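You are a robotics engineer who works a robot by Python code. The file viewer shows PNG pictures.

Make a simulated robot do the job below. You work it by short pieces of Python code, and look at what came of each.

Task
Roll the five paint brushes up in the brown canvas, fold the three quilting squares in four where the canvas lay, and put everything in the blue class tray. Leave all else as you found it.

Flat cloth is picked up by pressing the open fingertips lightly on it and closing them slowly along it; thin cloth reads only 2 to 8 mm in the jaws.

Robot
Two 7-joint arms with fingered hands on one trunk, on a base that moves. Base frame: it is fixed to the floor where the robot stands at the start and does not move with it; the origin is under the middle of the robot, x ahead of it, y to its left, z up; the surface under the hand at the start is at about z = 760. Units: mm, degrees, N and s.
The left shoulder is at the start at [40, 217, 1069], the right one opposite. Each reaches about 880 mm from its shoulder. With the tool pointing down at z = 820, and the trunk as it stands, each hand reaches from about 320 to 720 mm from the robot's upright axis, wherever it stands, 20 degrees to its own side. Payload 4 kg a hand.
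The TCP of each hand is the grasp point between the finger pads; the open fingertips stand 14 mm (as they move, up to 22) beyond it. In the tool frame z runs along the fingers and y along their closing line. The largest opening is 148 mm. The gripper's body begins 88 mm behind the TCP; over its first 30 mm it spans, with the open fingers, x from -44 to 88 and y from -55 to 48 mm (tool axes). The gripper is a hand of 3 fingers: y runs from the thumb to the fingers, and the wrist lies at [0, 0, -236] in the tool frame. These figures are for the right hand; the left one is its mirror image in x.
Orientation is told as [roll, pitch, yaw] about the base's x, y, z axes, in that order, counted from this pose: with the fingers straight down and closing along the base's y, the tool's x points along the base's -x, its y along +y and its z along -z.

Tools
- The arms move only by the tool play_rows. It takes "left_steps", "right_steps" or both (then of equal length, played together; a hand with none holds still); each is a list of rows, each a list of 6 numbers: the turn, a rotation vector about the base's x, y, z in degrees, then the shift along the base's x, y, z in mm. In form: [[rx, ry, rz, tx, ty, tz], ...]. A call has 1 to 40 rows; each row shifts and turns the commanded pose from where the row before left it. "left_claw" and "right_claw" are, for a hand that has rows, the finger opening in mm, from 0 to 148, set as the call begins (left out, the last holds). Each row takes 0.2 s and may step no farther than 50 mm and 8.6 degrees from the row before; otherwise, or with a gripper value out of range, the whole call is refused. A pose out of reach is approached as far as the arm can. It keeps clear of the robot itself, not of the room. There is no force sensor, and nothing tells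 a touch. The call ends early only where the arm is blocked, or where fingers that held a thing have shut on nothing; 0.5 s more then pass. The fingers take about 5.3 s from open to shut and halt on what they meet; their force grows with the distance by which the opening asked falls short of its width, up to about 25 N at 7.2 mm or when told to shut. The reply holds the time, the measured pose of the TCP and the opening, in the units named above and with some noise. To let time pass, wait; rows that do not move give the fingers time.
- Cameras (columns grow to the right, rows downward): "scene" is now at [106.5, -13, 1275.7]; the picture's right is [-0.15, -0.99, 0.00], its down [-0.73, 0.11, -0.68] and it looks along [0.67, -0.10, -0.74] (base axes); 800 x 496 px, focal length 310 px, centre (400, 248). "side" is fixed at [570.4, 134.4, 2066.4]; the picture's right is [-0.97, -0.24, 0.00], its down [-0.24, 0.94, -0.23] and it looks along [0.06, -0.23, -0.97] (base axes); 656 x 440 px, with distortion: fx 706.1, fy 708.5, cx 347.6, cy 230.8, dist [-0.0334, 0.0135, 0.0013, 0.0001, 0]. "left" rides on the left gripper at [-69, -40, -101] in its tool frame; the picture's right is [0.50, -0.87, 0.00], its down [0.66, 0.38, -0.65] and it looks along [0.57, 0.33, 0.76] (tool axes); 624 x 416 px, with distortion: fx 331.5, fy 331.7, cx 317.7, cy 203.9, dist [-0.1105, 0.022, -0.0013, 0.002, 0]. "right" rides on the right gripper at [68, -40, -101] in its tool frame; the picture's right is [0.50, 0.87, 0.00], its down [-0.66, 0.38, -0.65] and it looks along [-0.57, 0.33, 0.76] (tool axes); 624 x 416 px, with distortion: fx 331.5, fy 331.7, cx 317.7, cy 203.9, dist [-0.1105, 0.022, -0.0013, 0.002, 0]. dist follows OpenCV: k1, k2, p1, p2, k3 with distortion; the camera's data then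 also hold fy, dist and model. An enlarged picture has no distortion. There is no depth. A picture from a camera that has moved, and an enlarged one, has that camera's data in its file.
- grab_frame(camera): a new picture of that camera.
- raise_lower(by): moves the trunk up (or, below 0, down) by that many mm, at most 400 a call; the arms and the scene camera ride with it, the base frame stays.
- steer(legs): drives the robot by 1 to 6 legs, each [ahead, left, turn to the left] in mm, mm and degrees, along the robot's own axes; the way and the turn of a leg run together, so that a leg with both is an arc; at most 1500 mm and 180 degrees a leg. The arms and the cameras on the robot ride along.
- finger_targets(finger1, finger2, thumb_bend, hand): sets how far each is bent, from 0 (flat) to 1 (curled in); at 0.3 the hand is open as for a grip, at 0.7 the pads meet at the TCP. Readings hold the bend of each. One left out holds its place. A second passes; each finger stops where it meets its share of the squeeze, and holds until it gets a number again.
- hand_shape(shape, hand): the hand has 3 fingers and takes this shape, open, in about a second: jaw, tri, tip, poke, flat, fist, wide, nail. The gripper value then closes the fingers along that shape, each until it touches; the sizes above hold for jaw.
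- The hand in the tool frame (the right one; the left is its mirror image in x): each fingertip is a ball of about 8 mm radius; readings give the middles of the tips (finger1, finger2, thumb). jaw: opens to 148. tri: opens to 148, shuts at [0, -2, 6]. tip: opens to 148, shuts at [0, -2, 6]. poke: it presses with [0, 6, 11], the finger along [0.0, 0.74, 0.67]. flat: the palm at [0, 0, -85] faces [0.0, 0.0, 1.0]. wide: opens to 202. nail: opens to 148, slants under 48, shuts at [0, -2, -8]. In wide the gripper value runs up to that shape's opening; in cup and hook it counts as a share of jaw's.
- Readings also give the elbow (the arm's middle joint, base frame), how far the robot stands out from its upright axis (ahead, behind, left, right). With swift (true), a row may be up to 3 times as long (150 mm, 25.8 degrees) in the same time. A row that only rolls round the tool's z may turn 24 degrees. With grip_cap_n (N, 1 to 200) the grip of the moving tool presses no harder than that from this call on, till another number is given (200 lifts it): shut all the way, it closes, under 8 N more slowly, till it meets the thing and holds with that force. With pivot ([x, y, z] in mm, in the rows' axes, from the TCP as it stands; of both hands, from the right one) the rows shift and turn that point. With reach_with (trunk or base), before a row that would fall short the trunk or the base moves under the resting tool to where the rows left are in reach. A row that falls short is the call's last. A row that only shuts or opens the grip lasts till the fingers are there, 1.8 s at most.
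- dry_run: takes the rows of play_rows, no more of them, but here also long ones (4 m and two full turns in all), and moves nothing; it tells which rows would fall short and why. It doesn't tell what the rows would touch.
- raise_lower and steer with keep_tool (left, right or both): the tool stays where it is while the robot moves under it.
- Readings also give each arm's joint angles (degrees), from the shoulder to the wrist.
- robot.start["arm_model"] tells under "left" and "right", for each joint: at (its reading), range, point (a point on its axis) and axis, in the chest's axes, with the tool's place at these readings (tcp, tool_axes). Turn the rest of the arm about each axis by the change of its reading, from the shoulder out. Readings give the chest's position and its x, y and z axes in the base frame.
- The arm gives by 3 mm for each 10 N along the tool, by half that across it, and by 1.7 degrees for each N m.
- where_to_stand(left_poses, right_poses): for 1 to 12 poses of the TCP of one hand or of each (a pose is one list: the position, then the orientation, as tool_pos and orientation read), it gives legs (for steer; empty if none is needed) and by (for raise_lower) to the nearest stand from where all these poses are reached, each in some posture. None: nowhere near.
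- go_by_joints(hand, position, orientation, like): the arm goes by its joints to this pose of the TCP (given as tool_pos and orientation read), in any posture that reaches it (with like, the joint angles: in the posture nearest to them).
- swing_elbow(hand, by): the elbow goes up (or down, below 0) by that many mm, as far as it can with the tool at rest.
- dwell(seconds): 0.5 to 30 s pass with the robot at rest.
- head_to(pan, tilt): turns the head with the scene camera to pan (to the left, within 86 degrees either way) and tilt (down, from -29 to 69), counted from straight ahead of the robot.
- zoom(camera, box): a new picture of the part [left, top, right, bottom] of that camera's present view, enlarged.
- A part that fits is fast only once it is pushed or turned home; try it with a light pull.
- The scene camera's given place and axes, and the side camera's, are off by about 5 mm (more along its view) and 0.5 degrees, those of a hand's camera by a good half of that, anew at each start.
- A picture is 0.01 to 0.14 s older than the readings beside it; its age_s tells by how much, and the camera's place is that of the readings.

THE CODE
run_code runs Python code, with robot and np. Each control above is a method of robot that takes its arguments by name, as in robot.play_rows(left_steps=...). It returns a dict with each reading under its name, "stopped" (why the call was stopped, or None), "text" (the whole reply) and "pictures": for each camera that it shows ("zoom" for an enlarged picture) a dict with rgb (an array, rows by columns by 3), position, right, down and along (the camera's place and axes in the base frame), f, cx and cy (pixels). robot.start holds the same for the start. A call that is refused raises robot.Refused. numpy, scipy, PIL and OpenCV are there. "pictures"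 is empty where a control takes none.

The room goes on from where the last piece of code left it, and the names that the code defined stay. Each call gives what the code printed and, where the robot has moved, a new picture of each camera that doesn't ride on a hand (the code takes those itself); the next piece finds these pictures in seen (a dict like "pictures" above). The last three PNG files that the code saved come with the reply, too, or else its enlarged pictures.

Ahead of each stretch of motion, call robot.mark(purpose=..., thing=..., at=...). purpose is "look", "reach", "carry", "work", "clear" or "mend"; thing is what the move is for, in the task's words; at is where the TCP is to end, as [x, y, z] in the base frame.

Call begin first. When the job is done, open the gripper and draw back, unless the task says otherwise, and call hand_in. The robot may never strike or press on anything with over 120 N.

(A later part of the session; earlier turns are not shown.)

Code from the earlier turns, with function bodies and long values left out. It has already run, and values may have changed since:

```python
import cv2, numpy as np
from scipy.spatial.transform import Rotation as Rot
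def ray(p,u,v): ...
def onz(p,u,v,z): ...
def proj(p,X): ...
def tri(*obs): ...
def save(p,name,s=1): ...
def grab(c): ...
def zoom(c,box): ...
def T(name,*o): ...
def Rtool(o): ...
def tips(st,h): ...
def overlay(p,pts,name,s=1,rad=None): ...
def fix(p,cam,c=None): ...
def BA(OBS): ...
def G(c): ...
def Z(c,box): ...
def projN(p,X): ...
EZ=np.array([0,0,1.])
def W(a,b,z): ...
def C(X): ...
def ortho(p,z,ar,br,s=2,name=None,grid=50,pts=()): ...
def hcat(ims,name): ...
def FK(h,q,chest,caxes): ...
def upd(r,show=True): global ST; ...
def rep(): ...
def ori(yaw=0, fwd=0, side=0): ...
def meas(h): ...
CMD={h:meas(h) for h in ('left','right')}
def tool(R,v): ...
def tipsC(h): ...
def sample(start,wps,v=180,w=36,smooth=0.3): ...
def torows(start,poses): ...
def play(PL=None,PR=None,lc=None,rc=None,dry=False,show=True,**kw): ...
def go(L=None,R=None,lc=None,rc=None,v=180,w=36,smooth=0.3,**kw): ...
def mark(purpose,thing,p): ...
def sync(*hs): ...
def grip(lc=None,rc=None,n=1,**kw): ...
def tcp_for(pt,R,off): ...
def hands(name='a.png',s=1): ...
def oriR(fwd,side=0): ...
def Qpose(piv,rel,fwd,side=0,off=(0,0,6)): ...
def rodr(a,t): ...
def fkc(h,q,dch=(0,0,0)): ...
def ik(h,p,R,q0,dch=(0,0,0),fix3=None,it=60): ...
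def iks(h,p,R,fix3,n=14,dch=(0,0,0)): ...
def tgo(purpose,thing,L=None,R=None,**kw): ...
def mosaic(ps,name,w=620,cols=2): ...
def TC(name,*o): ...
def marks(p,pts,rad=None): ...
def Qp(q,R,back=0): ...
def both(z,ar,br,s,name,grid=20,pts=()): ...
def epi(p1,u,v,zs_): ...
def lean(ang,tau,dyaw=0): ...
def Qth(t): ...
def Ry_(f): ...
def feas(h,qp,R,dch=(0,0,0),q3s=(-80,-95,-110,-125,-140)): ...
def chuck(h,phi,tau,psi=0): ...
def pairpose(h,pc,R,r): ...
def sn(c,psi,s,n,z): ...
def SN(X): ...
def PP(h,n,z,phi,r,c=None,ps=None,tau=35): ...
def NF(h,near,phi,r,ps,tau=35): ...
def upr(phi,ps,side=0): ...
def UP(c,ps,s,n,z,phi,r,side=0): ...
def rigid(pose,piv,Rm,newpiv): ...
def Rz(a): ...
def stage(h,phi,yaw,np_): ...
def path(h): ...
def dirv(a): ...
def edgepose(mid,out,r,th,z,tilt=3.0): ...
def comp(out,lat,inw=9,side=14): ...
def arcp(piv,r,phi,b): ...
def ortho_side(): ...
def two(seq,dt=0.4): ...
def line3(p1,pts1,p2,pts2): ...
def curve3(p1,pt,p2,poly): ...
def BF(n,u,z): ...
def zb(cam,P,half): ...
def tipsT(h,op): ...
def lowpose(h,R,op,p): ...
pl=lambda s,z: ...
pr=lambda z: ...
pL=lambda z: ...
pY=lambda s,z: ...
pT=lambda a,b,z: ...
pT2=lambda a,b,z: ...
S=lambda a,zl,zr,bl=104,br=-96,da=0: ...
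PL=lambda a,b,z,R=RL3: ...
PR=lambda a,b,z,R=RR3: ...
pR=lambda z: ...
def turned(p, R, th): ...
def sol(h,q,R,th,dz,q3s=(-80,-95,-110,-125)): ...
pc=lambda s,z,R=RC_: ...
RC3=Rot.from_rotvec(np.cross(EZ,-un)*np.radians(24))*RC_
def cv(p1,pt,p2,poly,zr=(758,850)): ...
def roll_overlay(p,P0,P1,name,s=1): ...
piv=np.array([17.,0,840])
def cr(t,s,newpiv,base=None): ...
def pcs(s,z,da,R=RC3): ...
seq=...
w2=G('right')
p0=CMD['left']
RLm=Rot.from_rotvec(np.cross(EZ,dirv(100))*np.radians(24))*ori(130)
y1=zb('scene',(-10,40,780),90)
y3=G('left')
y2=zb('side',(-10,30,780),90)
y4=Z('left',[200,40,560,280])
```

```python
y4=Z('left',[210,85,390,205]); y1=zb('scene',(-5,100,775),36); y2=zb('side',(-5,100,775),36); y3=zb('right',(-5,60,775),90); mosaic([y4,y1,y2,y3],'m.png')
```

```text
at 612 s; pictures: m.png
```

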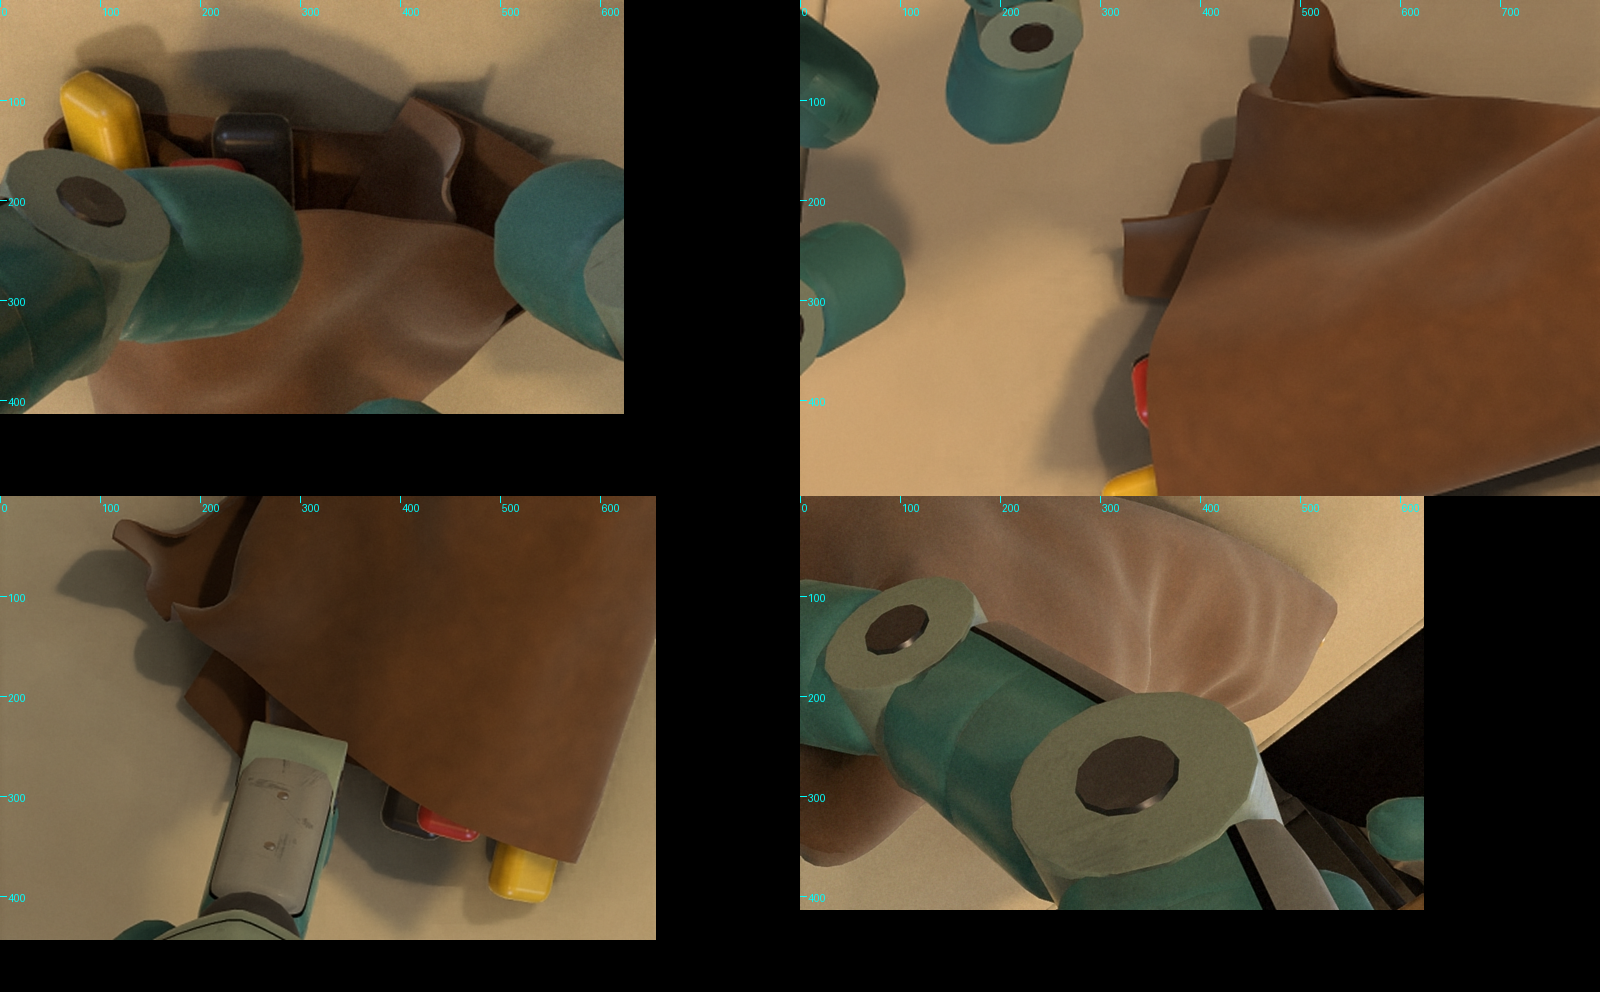

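```python
TC('front fold',(y4,414,96),(y1,324,294))
for pt in [(450,115),(463,140),(450,175),(456,216)]: print('tab',pt,cv(y4,pt,y1,[(324,294),(322,260),(323,220),(360,217),(400,209)]))
TC('tab corner',(y4,464,141),(y1,322,220))
TC('far fold',(y4,548,158),(y1,390,164),(y2,185,205))
TC('yel',(y4,85,80),(y2,520,400)); TC('blk',(y4,255,118),(y2,412,337)); TC('red',(y4,205,162),(y2,447,338))
polyO=[(175,115),(260,190),(350,265),(480,333),(576,367)]
for pt in [(300,210),(360,210),(430,220),(480,232)]: print('outer',pt,cv(y4,pt,y2,polyO))
print('bottom edge',[C(onz(y4,*uv,762)) for uv in [(55,122),(170,115),(340,133),(385,137)]])
```

```text
front fold [ -0.3 116.6 760.7] [0.9, 0.9]
tab (450, 115) (np.float64(0.2), array([  6.3, 116.6, 764.5]))
tab (463, 140) (np.float64(0.9), array([  8.6, 115.6, 768.5]))
tab (450, 175) (np.float64(0.2), array([  8.4, 107.4, 769.5]))
tab (456, 216) (np.float64(21.5), array([ 11. , 100.8, 773. ]))
tab corner [  8.8 115.8 769. ] [0.1, 0.1]
far fold [ 25.1 106.3 762.5] [1.5, 0.8, 1.4]
yel [-52.3 115.8 765.5] [0.1, 0.1]
blk [-26.6 113.  766.8] [1.3, 1.3]
red [-33.6 110.6 774.8] [0.9, 0.9]
outer (300, 210) (np.float64(0.6), array([-16.8, 105.5, 778.5]))
outer (360, 210) (np.float64(0.2), array([ -6.5, 103.8, 776. ]))
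outer (430, 220) (np.float64(0.1), array([  6.5,  99.9, 773.8]))
outer (480, 232) (np.float64(0.2), array([ 16.4,  96.8, 773. ]))
bottom edge [array([-58.3, 100.3, 762. ]), array([-39.2, 105.5, 762. ]), array([-10.4, 105.9, 762. ]), array([ -2.6, 106.2, 762. ])]
at 612 s; pictures: none, as the robot has not moved
```

```python
RLt=ori(160)
r=tgo('mend','inner flap of the canvas',L=[PL(8,124,800,RLt),(*PL(7.7,118.4,780,RLt),50),(*PL(7.7,118.4,769.6,RLt),20)],lc=22,v=90,smooth=0.15)
print(tipsC('left'))
w1=Z('left',[220,90,460,250]); y1=zb('scene',(-5,100,775),36); mosaic([w1,y1],'m.png')
```

```text
left [  8.  117.9 778.2] err [ 0.3 -2.   1.6] [-0.1  0.  -0.1] grip 22.9 tipz [772.3 772.6 771.5] q [  86   30  -94  102 -126  102  111] elb [-109.  373. 1045.]
[[ -9.9 115.1 772.3]
 [ 18.9 104.4 772.6]
 [ 14.7 136.  771.5]]
at 615 s; pictures: scene, side, m.png
```

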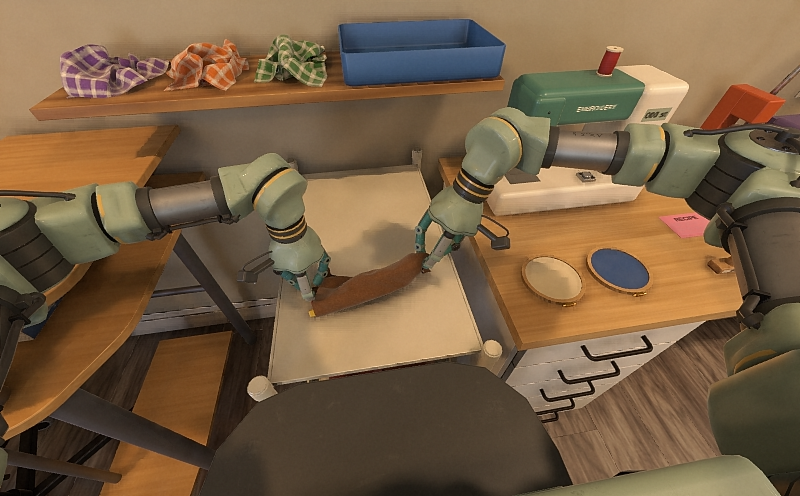

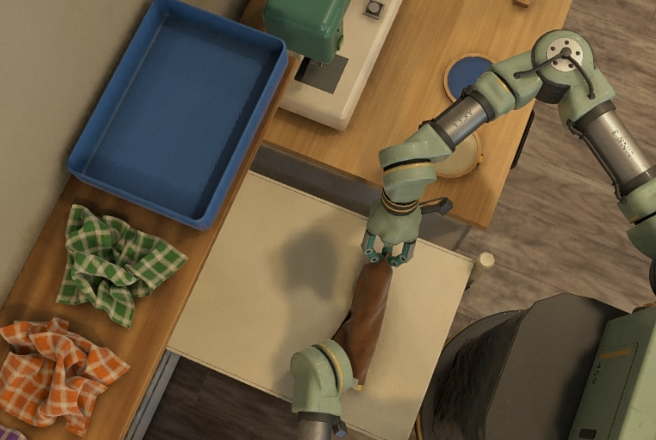

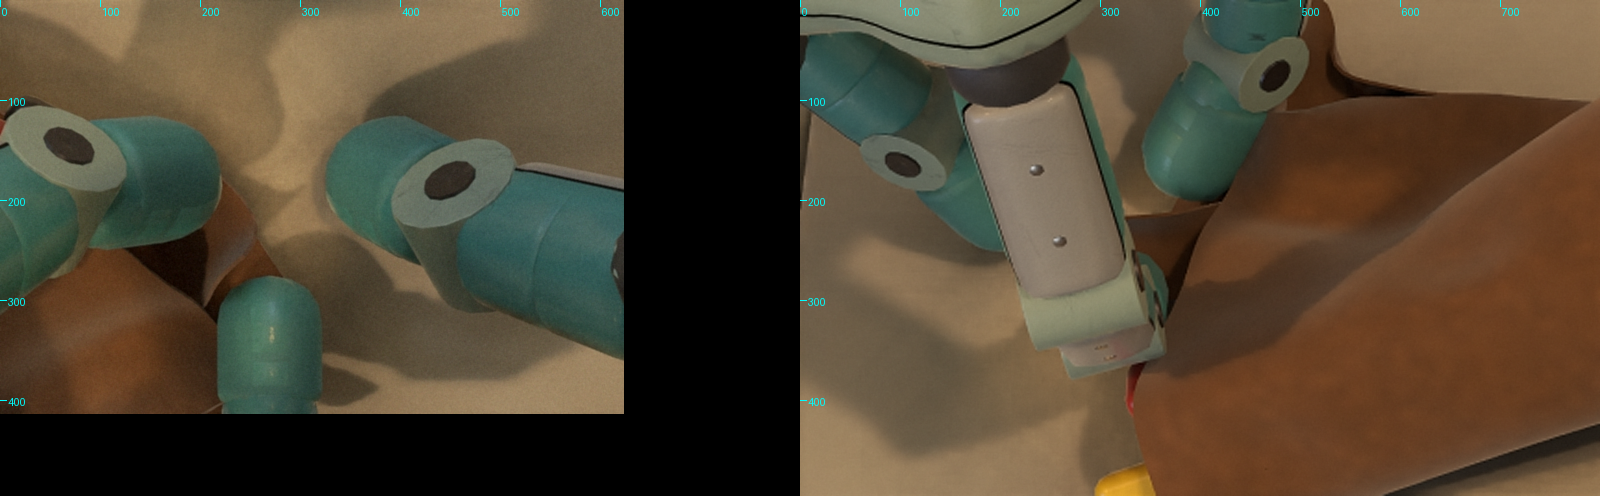

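```python
RLu=Rot.from_rotvec(np.cross(EZ,dirv(150))*np.radians(7))*RLt
r=go(L=[(*PL(7.7,118.4,770.2,RLu),2.5)],smooth=0.1,w=20)
print(tipsC('left'))
r=go(L=[(*PL(7.0,119.5,770.0,RLu),1.2)],lc=0,smooth=0.1,grip_cap_n=200)
print(tipsC('left'))
w1=Z('left',[220,90,460,250]); y1=zb('scene',(-5,100,775),36); mosaic([w1,y1],'m.png')
```

```text
left [  7.2 118.1 777.8] err [ 0.1 -2.2  0.6] [-0.2 -0.  -0.1] grip 23.1 tipz [769.7 774.3 770.7] q [  84   34  -92  109 -131   97  116] elb [-121.  394. 1036.]
[[-11.5 113.2 769.7]
 [ 18.6 104.3 774.3]
 [ 14.7 135.7 770.7]]
left [  7.6 118.6 778.2] err [ 1.3 -2.8  1.2] [-0.3 -0.4 -0.1] grip 0.0 tipz [770.2 771.5 771.5] q [  84   34  -92  109 -132   97  116] elb [-121.  395. 1036.]
[[  3.2 114.5 770.2]
 [ 14.3 114.3 771.5]
 [  9.8 122.4 771.5]]
at 620 s; pictures: scene, side, m.png
```

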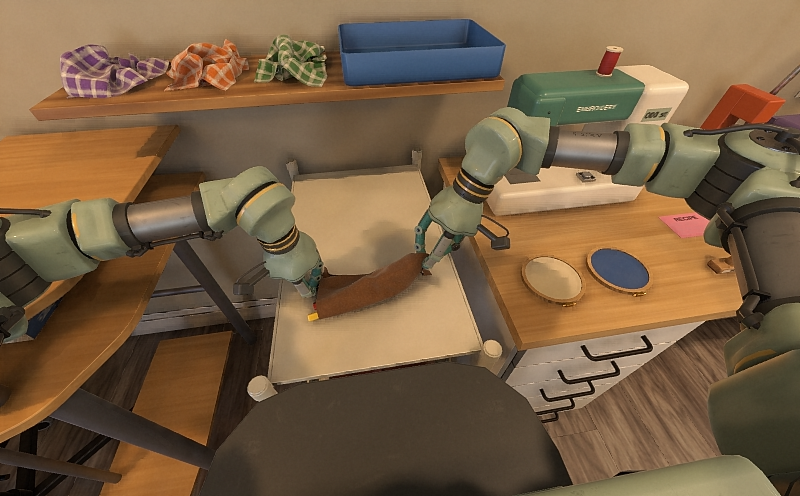

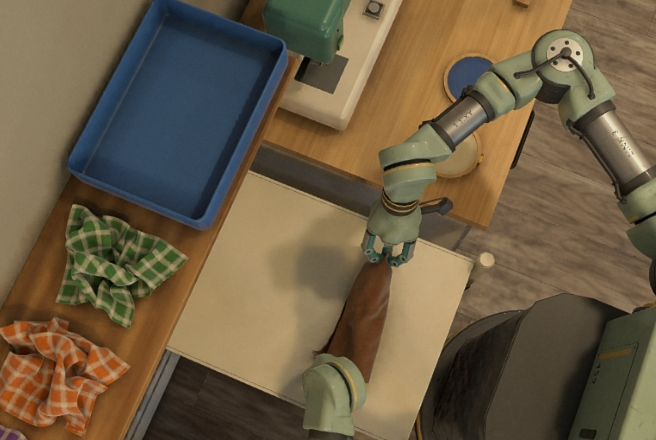

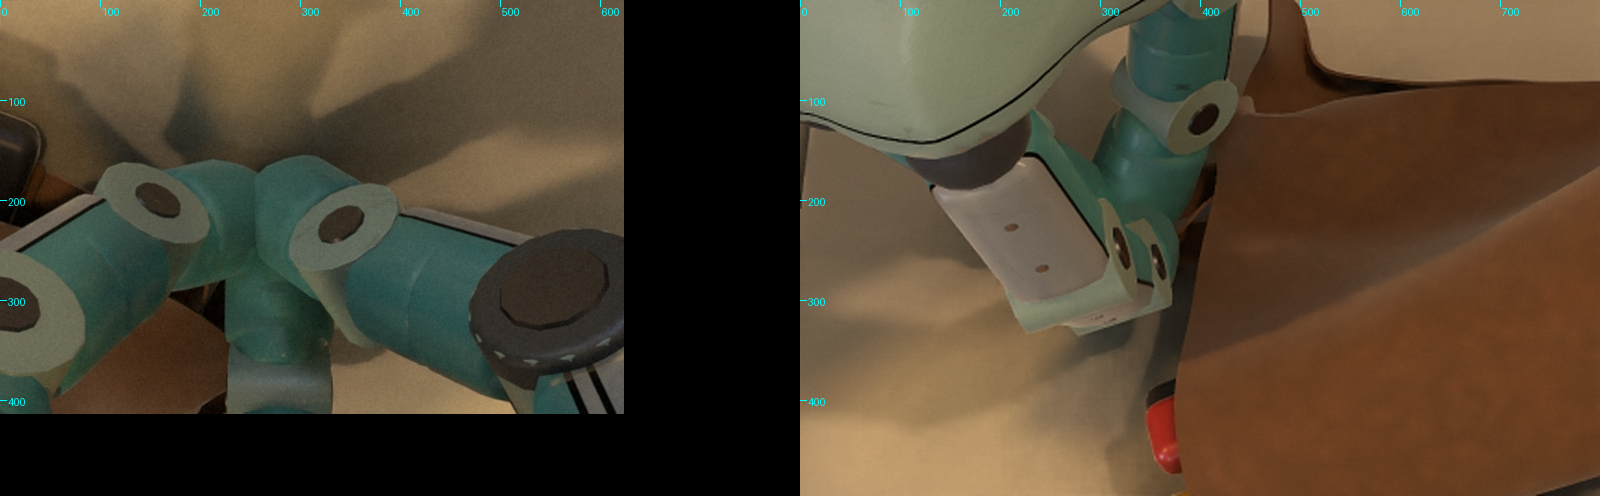

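```python
RLv=Rot.from_rotvec(np.cross(EZ,dirv(100))*np.radians(14))*RLt
r=tgo('mend','inner flap of the canvas',L=[(*PL(4,121,785,RLu),35),(*PL(-12,124,798,RLv),35)],smooth=0.2)
w1=G('left'); y1=zb('scene',(-15,90,780),50); y2=zb('side',(-15,70,780),60); mosaic([w1,y1,y2],'m.png')
```

```text
left [-11.6 125.3 803.1] err [ 0.6 -1.6 -1.7] [ 0.  -0.2  0.2] grip 0.0 tipz [796.2 796.8 795.7] q [  82   41  -86  112 -122   92  113] elb [-147.  433. 1032.]
at 624 s; pictures: scene, side, m.png
```

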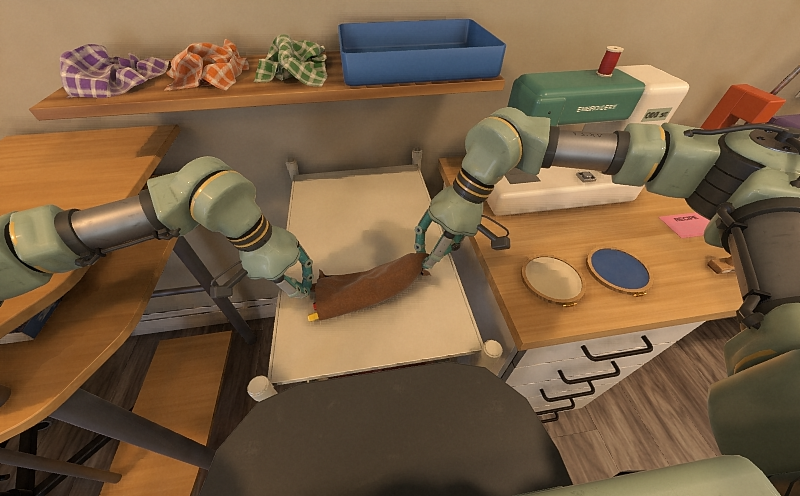

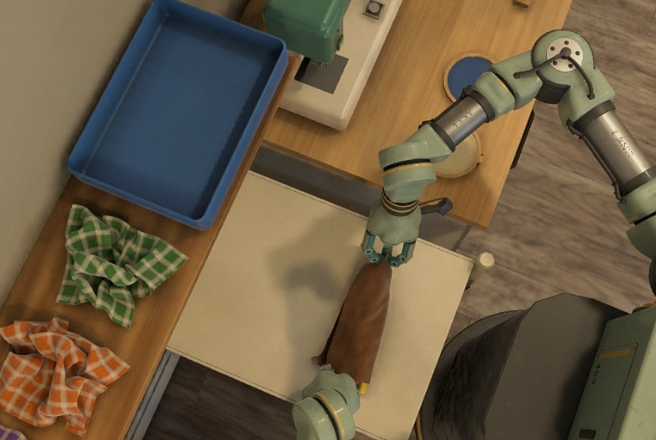

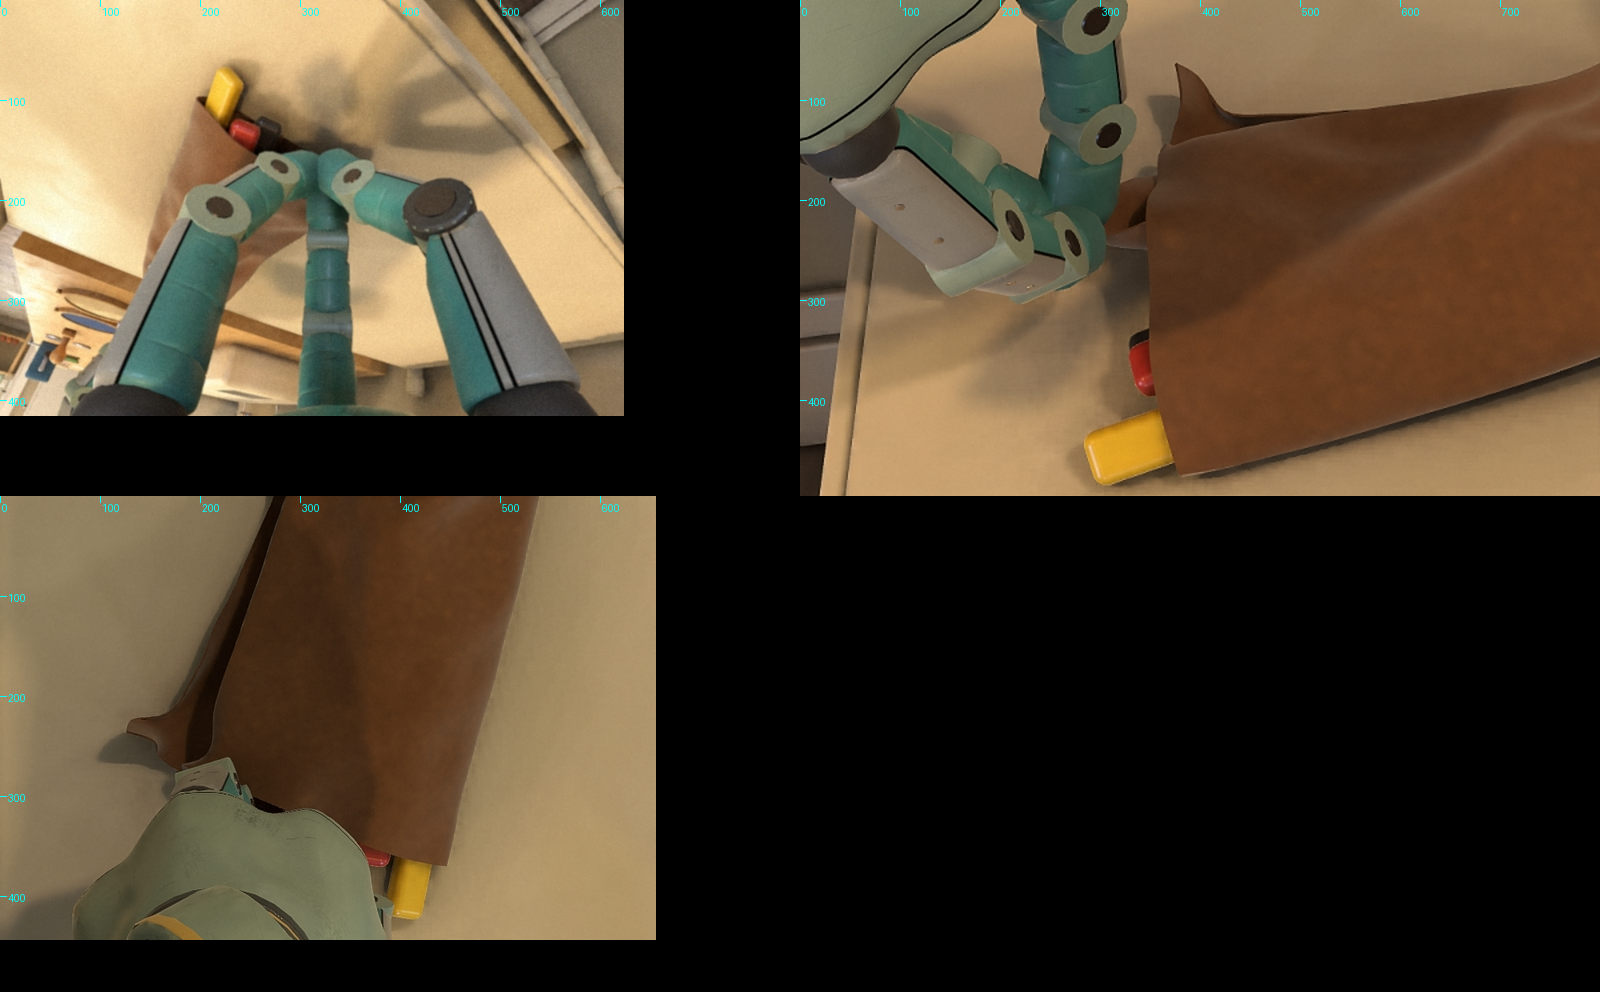

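```python
seq=two([(PL(-26,126,801,RLv),pcs(20,805,-33),0.6),(PL(-42,127,798,RLv),pcs(14,782,-33),0.6)])
r=tgo('mend','inner flap of the canvas',**seq,smooth=0.2)
w1=G('left'); y1=zb('scene',(-20,80,780),56); y2=zb('side',(-15,0,780),100); y3=zb('scene',(-15,0,780),110); mosaic([w1,y1,y2,y3],'m.png')
```

```text
left [-41.8 128.4 803.5] err [ 0.4 -1.5 -1.3] [ 0.  -0.2  0.2] grip 0.0 tipz [796.6 797.2 796.1] q [  82   43  -86  119 -123   93  118] elb [-156.  446. 1030.]
right [  -6.2 -126.2  787.5] err [-1.4  1.4  0. ] [-0.3  0.  -0.2] grip 0.0 tipz [783.3 783.9 778.2] q [ 87  43 -97 104 -99  75 115] elb [-154. -445. 1050.]
at 630 s; pictures: scene, side, m.png
```

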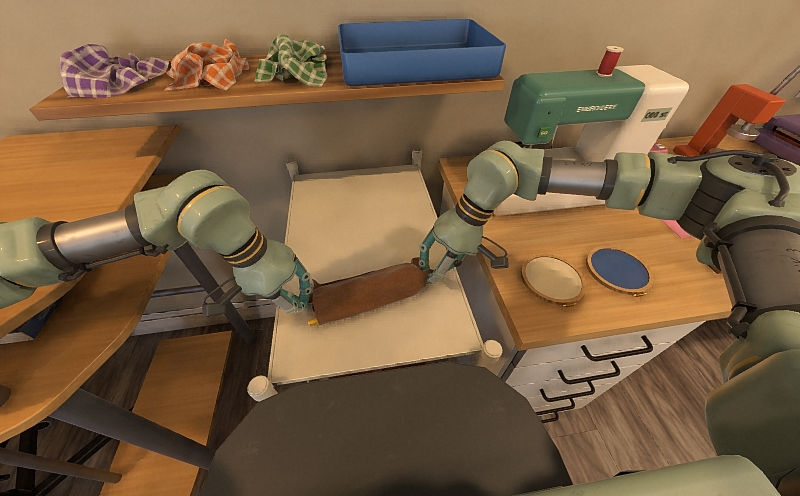

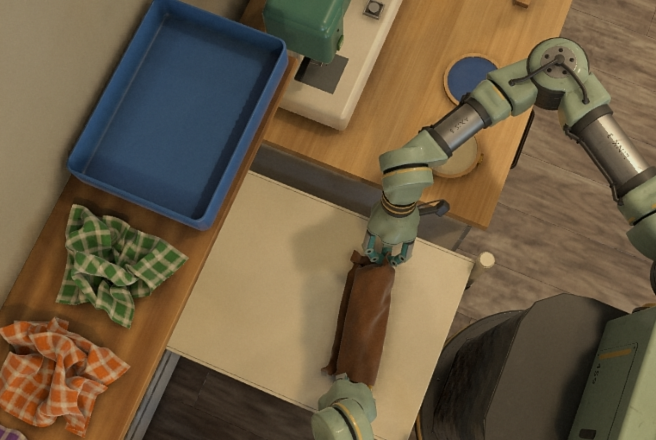

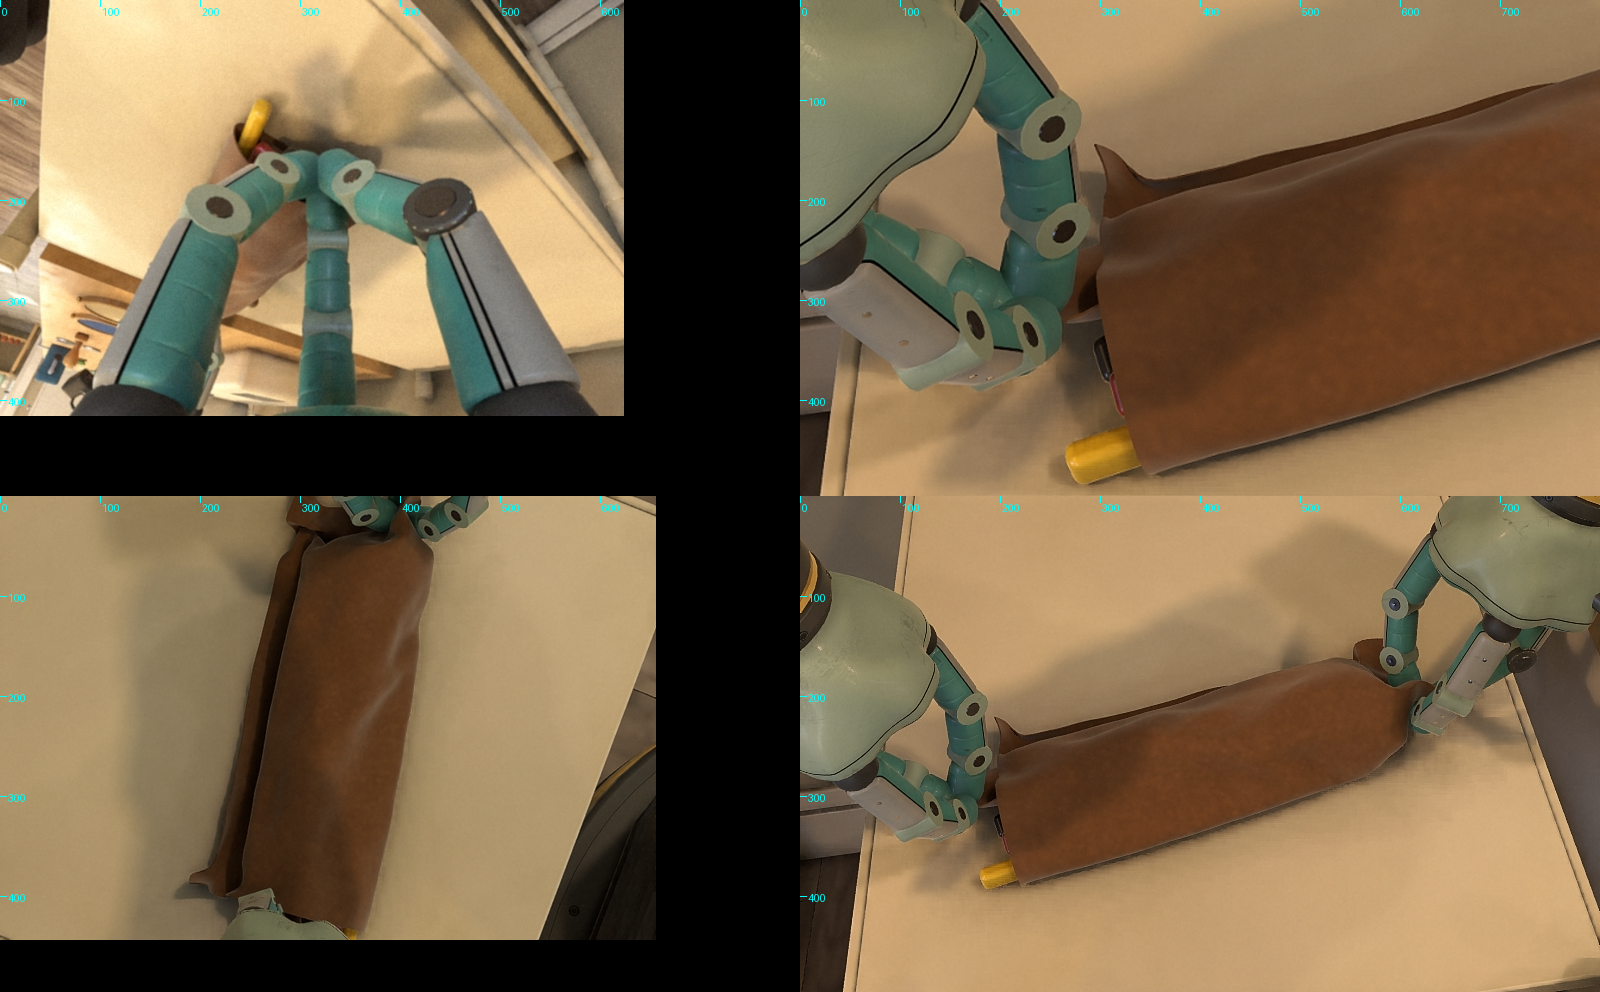

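```python
w1=Z('left',[200,70,410,210]); y1=zb('scene',(-40,110,785),28); y2=zb('side',(-30,100,780),36); y3=zb('right',(-30,60,780),80); mosaic([w1,y1,y2,y3],'m.png')
both(775,(-110,70),(-150,170),2.5,'b.png',grid=20)
```

```text
at 635 s; pictures: m.png, b.png
```

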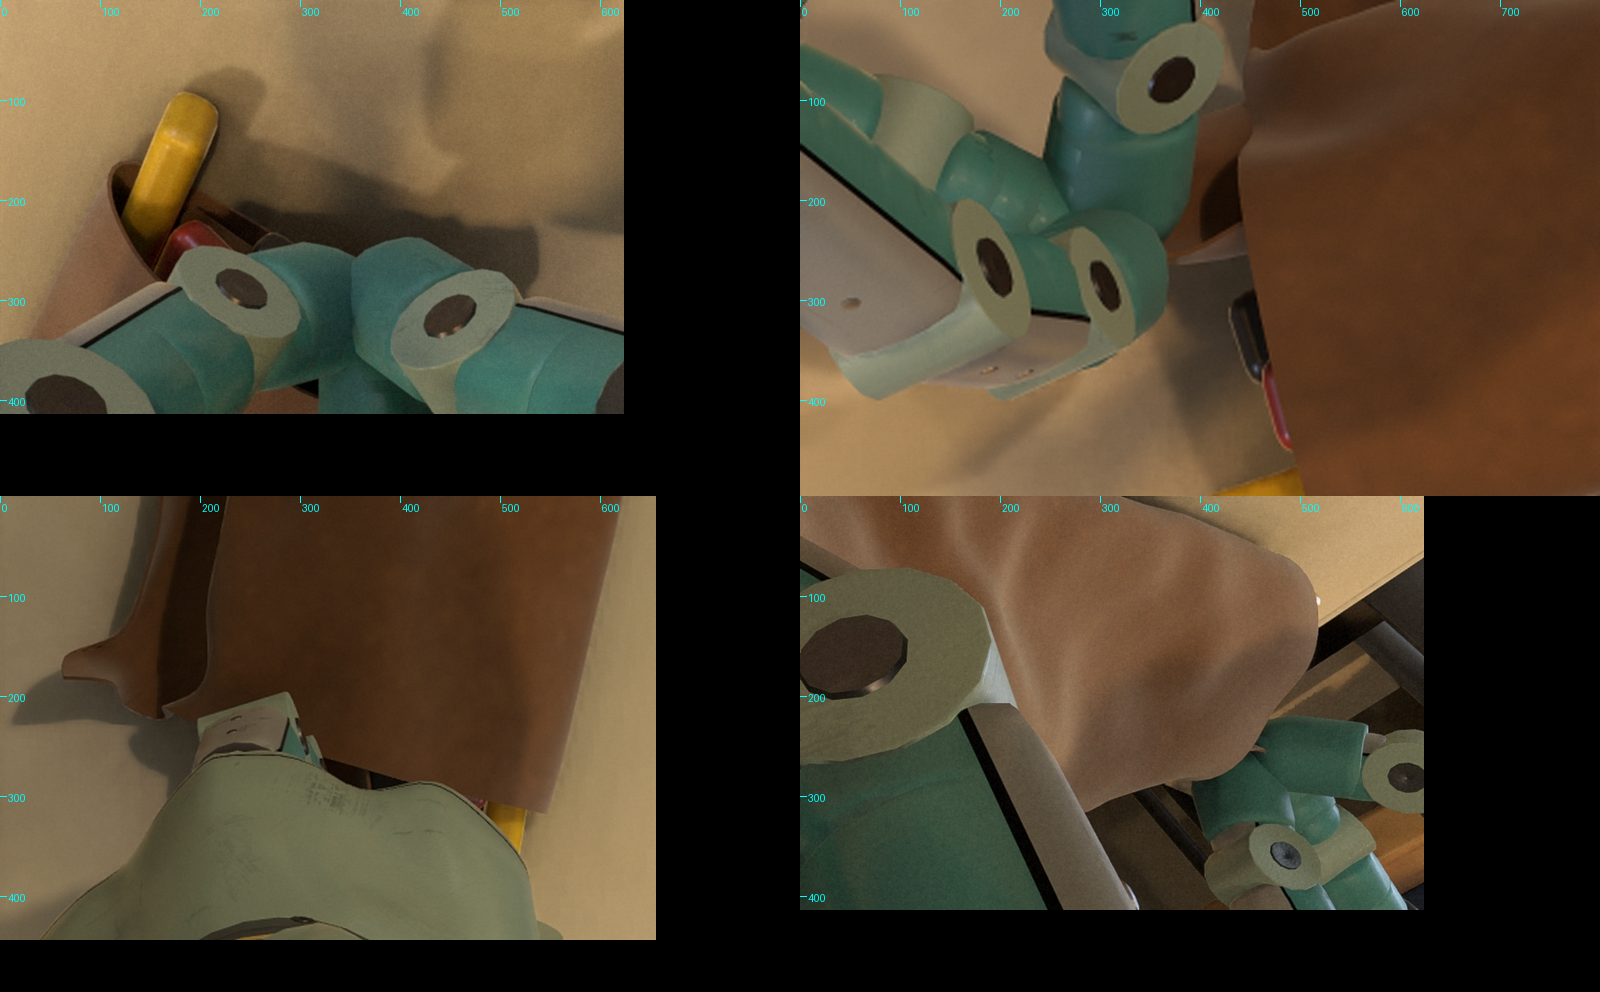

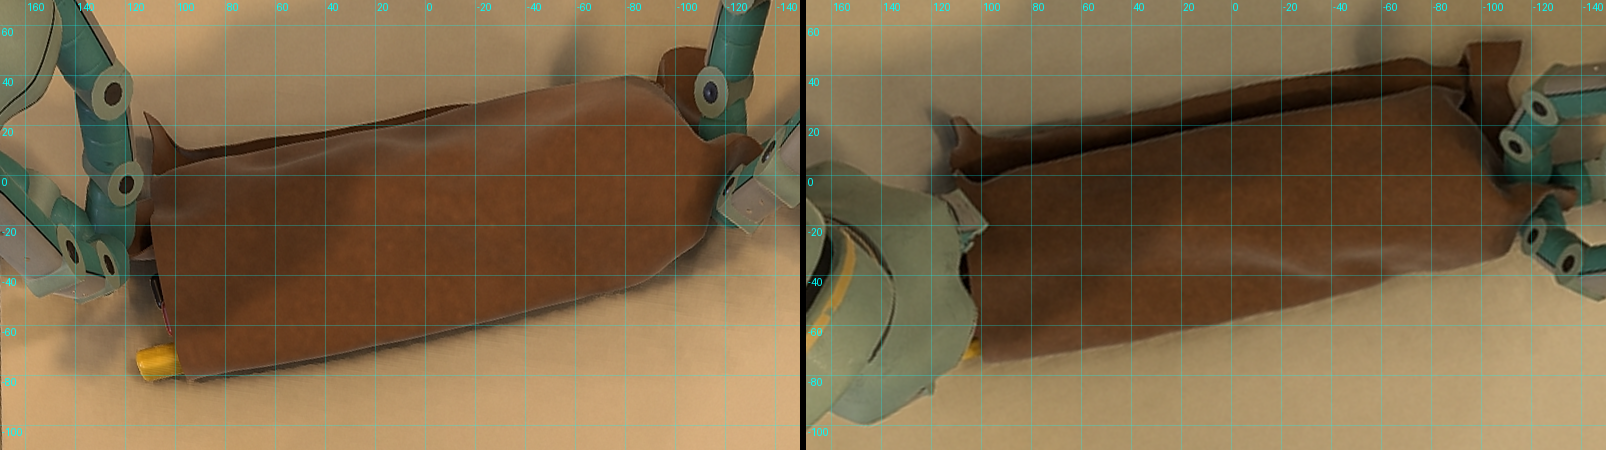

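```python
r=tgo('mend','inner flap of the canvas',L=[(*PL(-68,127,797,RLv),130),(*PL(-84,126,790,RLv),90)],smooth=0.1)
w1=Z('left',[170,60,470,260]); y1=zb('scene',(-60,100,785),40); y2=zb('side',(-30,0,780),100); y3=zb('scene',(-35,0,780),110); mosaic([w1,y1,y2,y3],'m.png')
```

```text
left [-83.5 127.1 795.7] err [ 0.7 -1.8 -1.1] [ 0.  -0.2  0.3] grip 0.0 tipz [788.1 789.4 788.3] q [  80   45  -86  128 -127   93  125] elb [-165.  455. 1021.]
at 640 s; pictures: scene, side, m.png
```

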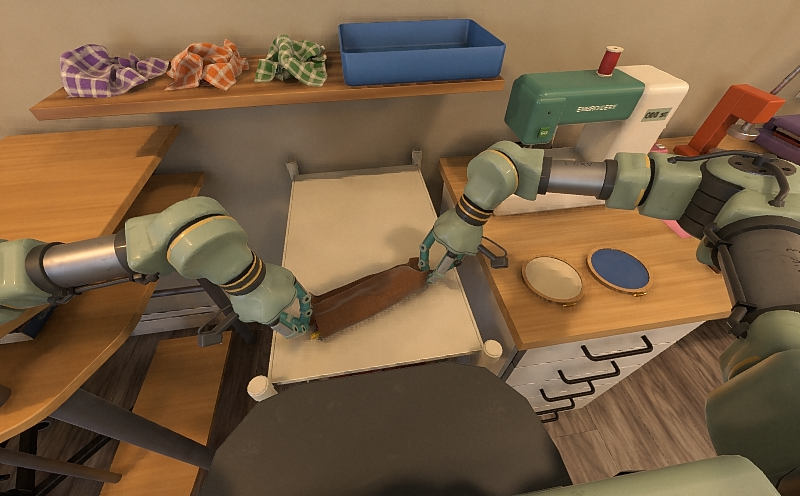

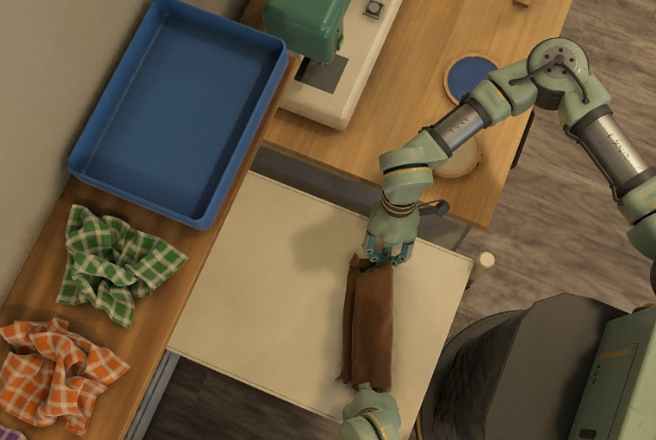

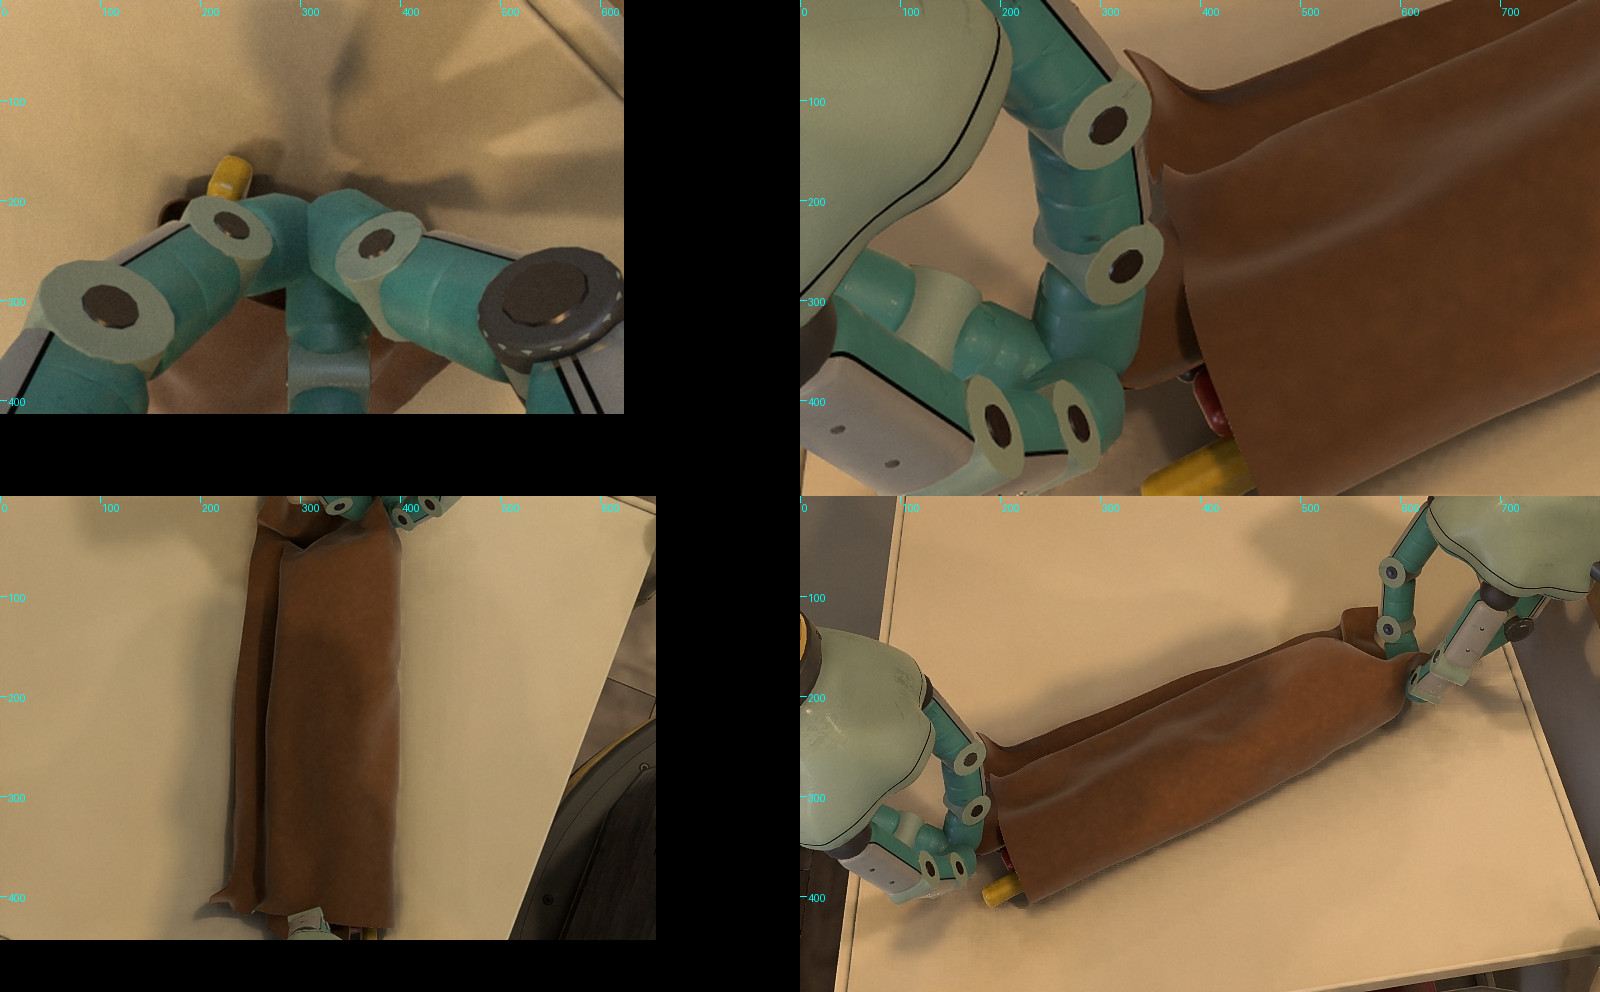

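```python
both(768,(-130,80),(-150,170),2.5,'b.png',grid=20)
for uv in [(212,405),(232,360),(234,280),(238,190),(250,80),(258,25)]: print('edge',C(onz(y2,*uv,763)))
for uv in [(265,410),(266,300),(272,190),(280,70)]: print('crest',cv(y2,uv,y3,[(192,278),(300,240),(420,190),(500,152),(535,142)]))
for uv in [(394,420),(398,300),(399,190),(401,70)]: print('near',C(onz(y2,*uv,770)))
```

```text
edge [ -8.6 116.1 763. ]
edge [ -9.2  89.4 763. ]
edge [  7.   48.6 763. ]
edge [ 24.7   1.5 763. ]
edge [ 42.9 -58.8 763. ]
edge [ 51.2 -89.9 763. ]
crest (np.float64(0.1), array([-36.6, 107.7, 780. ]))
crest (np.float64(0.1), array([-13.9,  52.3, 770.2]))
crest (np.float64(0.0), array([  6.8,  -5.1, 770.2]))
crest (np.float64(0.1), array([ 28.8, -69. , 774. ]))
near [-103.6   84.7  770. ]
near [-81.1  23.7 770. ]
near [-58.7 -32.9 770. ]
near [-34.1 -96.4 770. ]
at 642 s; pictures: b.png
```

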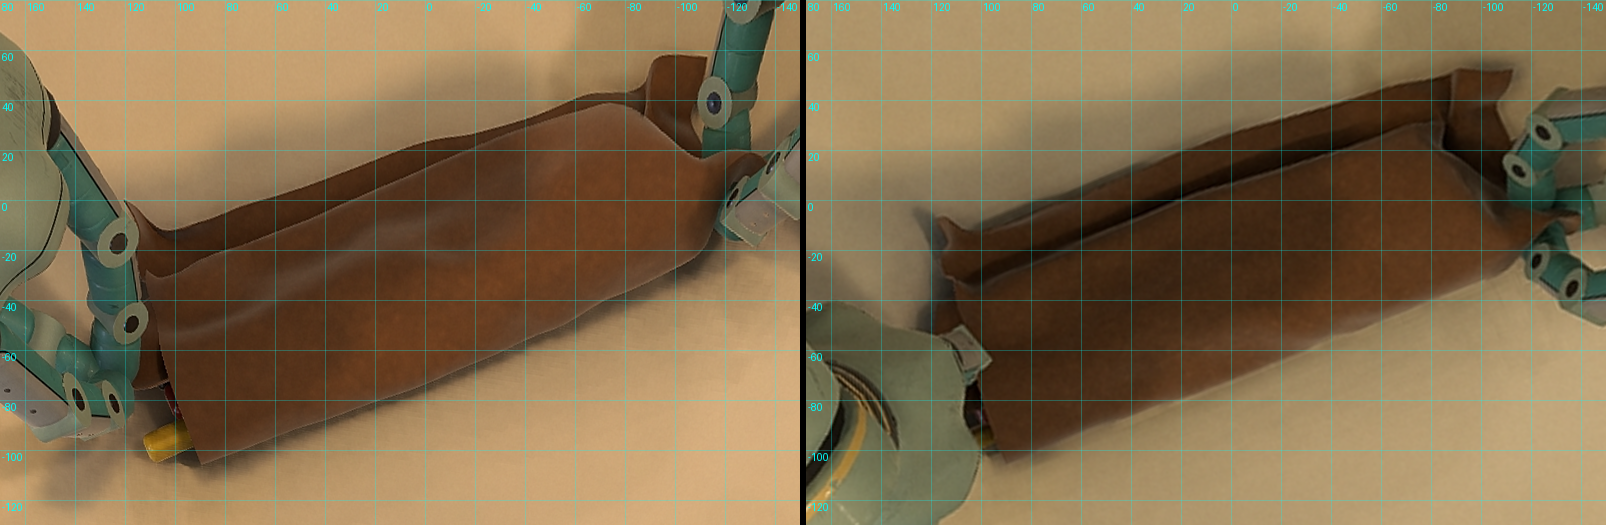

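```python
p0=CMD['right']
r=tgo('mend','tail of the canvas',R=[(p0[0]+np.array([2,-8,3]),p0[1],25),(p0[0]+np.array([6,-16,36]),p0[1],80)],rc=28,smooth=0.15)
pE=lambda s,z,dy=0: edgepose(np.array([16.4+1.2,-1.2])+s*dirv(19)[:2],19+dy,57,19+dy,z,6)
r=tgo('mend','tail of the canvas',R=[(np.array([35,-70,840.]),ori(55)),pE(4,812),(*pE(1,780),60)],rc=98,v=140,w=45,smooth=0.2)
print(tipsC('right'))
w1=G('right'); y2=zb('side',(-10,0,780),100); y3=zb('scene',(-15,0,780),110); mosaic([w1,y3,y2],'m.png')
```

```text
right [  -0.4 -142.3  822.9] err [-1.6  1.3 -0.6] [-0.3  0.1 -0.2] grip 28.6 tipz [821.  821.8 808.5] q [ 90  45 -96 103 -97  80 111] elb [-161. -454. 1069.]
right [ 42.3   9.4 788.4] err [-2.4  1.3 -0.5] [ 0.  -0.1 -0.3] grip 97.2 tipz [779.6 779.6 788.5] q [  98   10 -111   89 -110   80   37] elb [ -77. -249. 1112.]
[[ 32.2 -46.1 779.6]
 [  0.1  47.2 779.6]
 [ 97.2  27.4 788.5]]
at 651 s; pictures: scene, side, m.png
```

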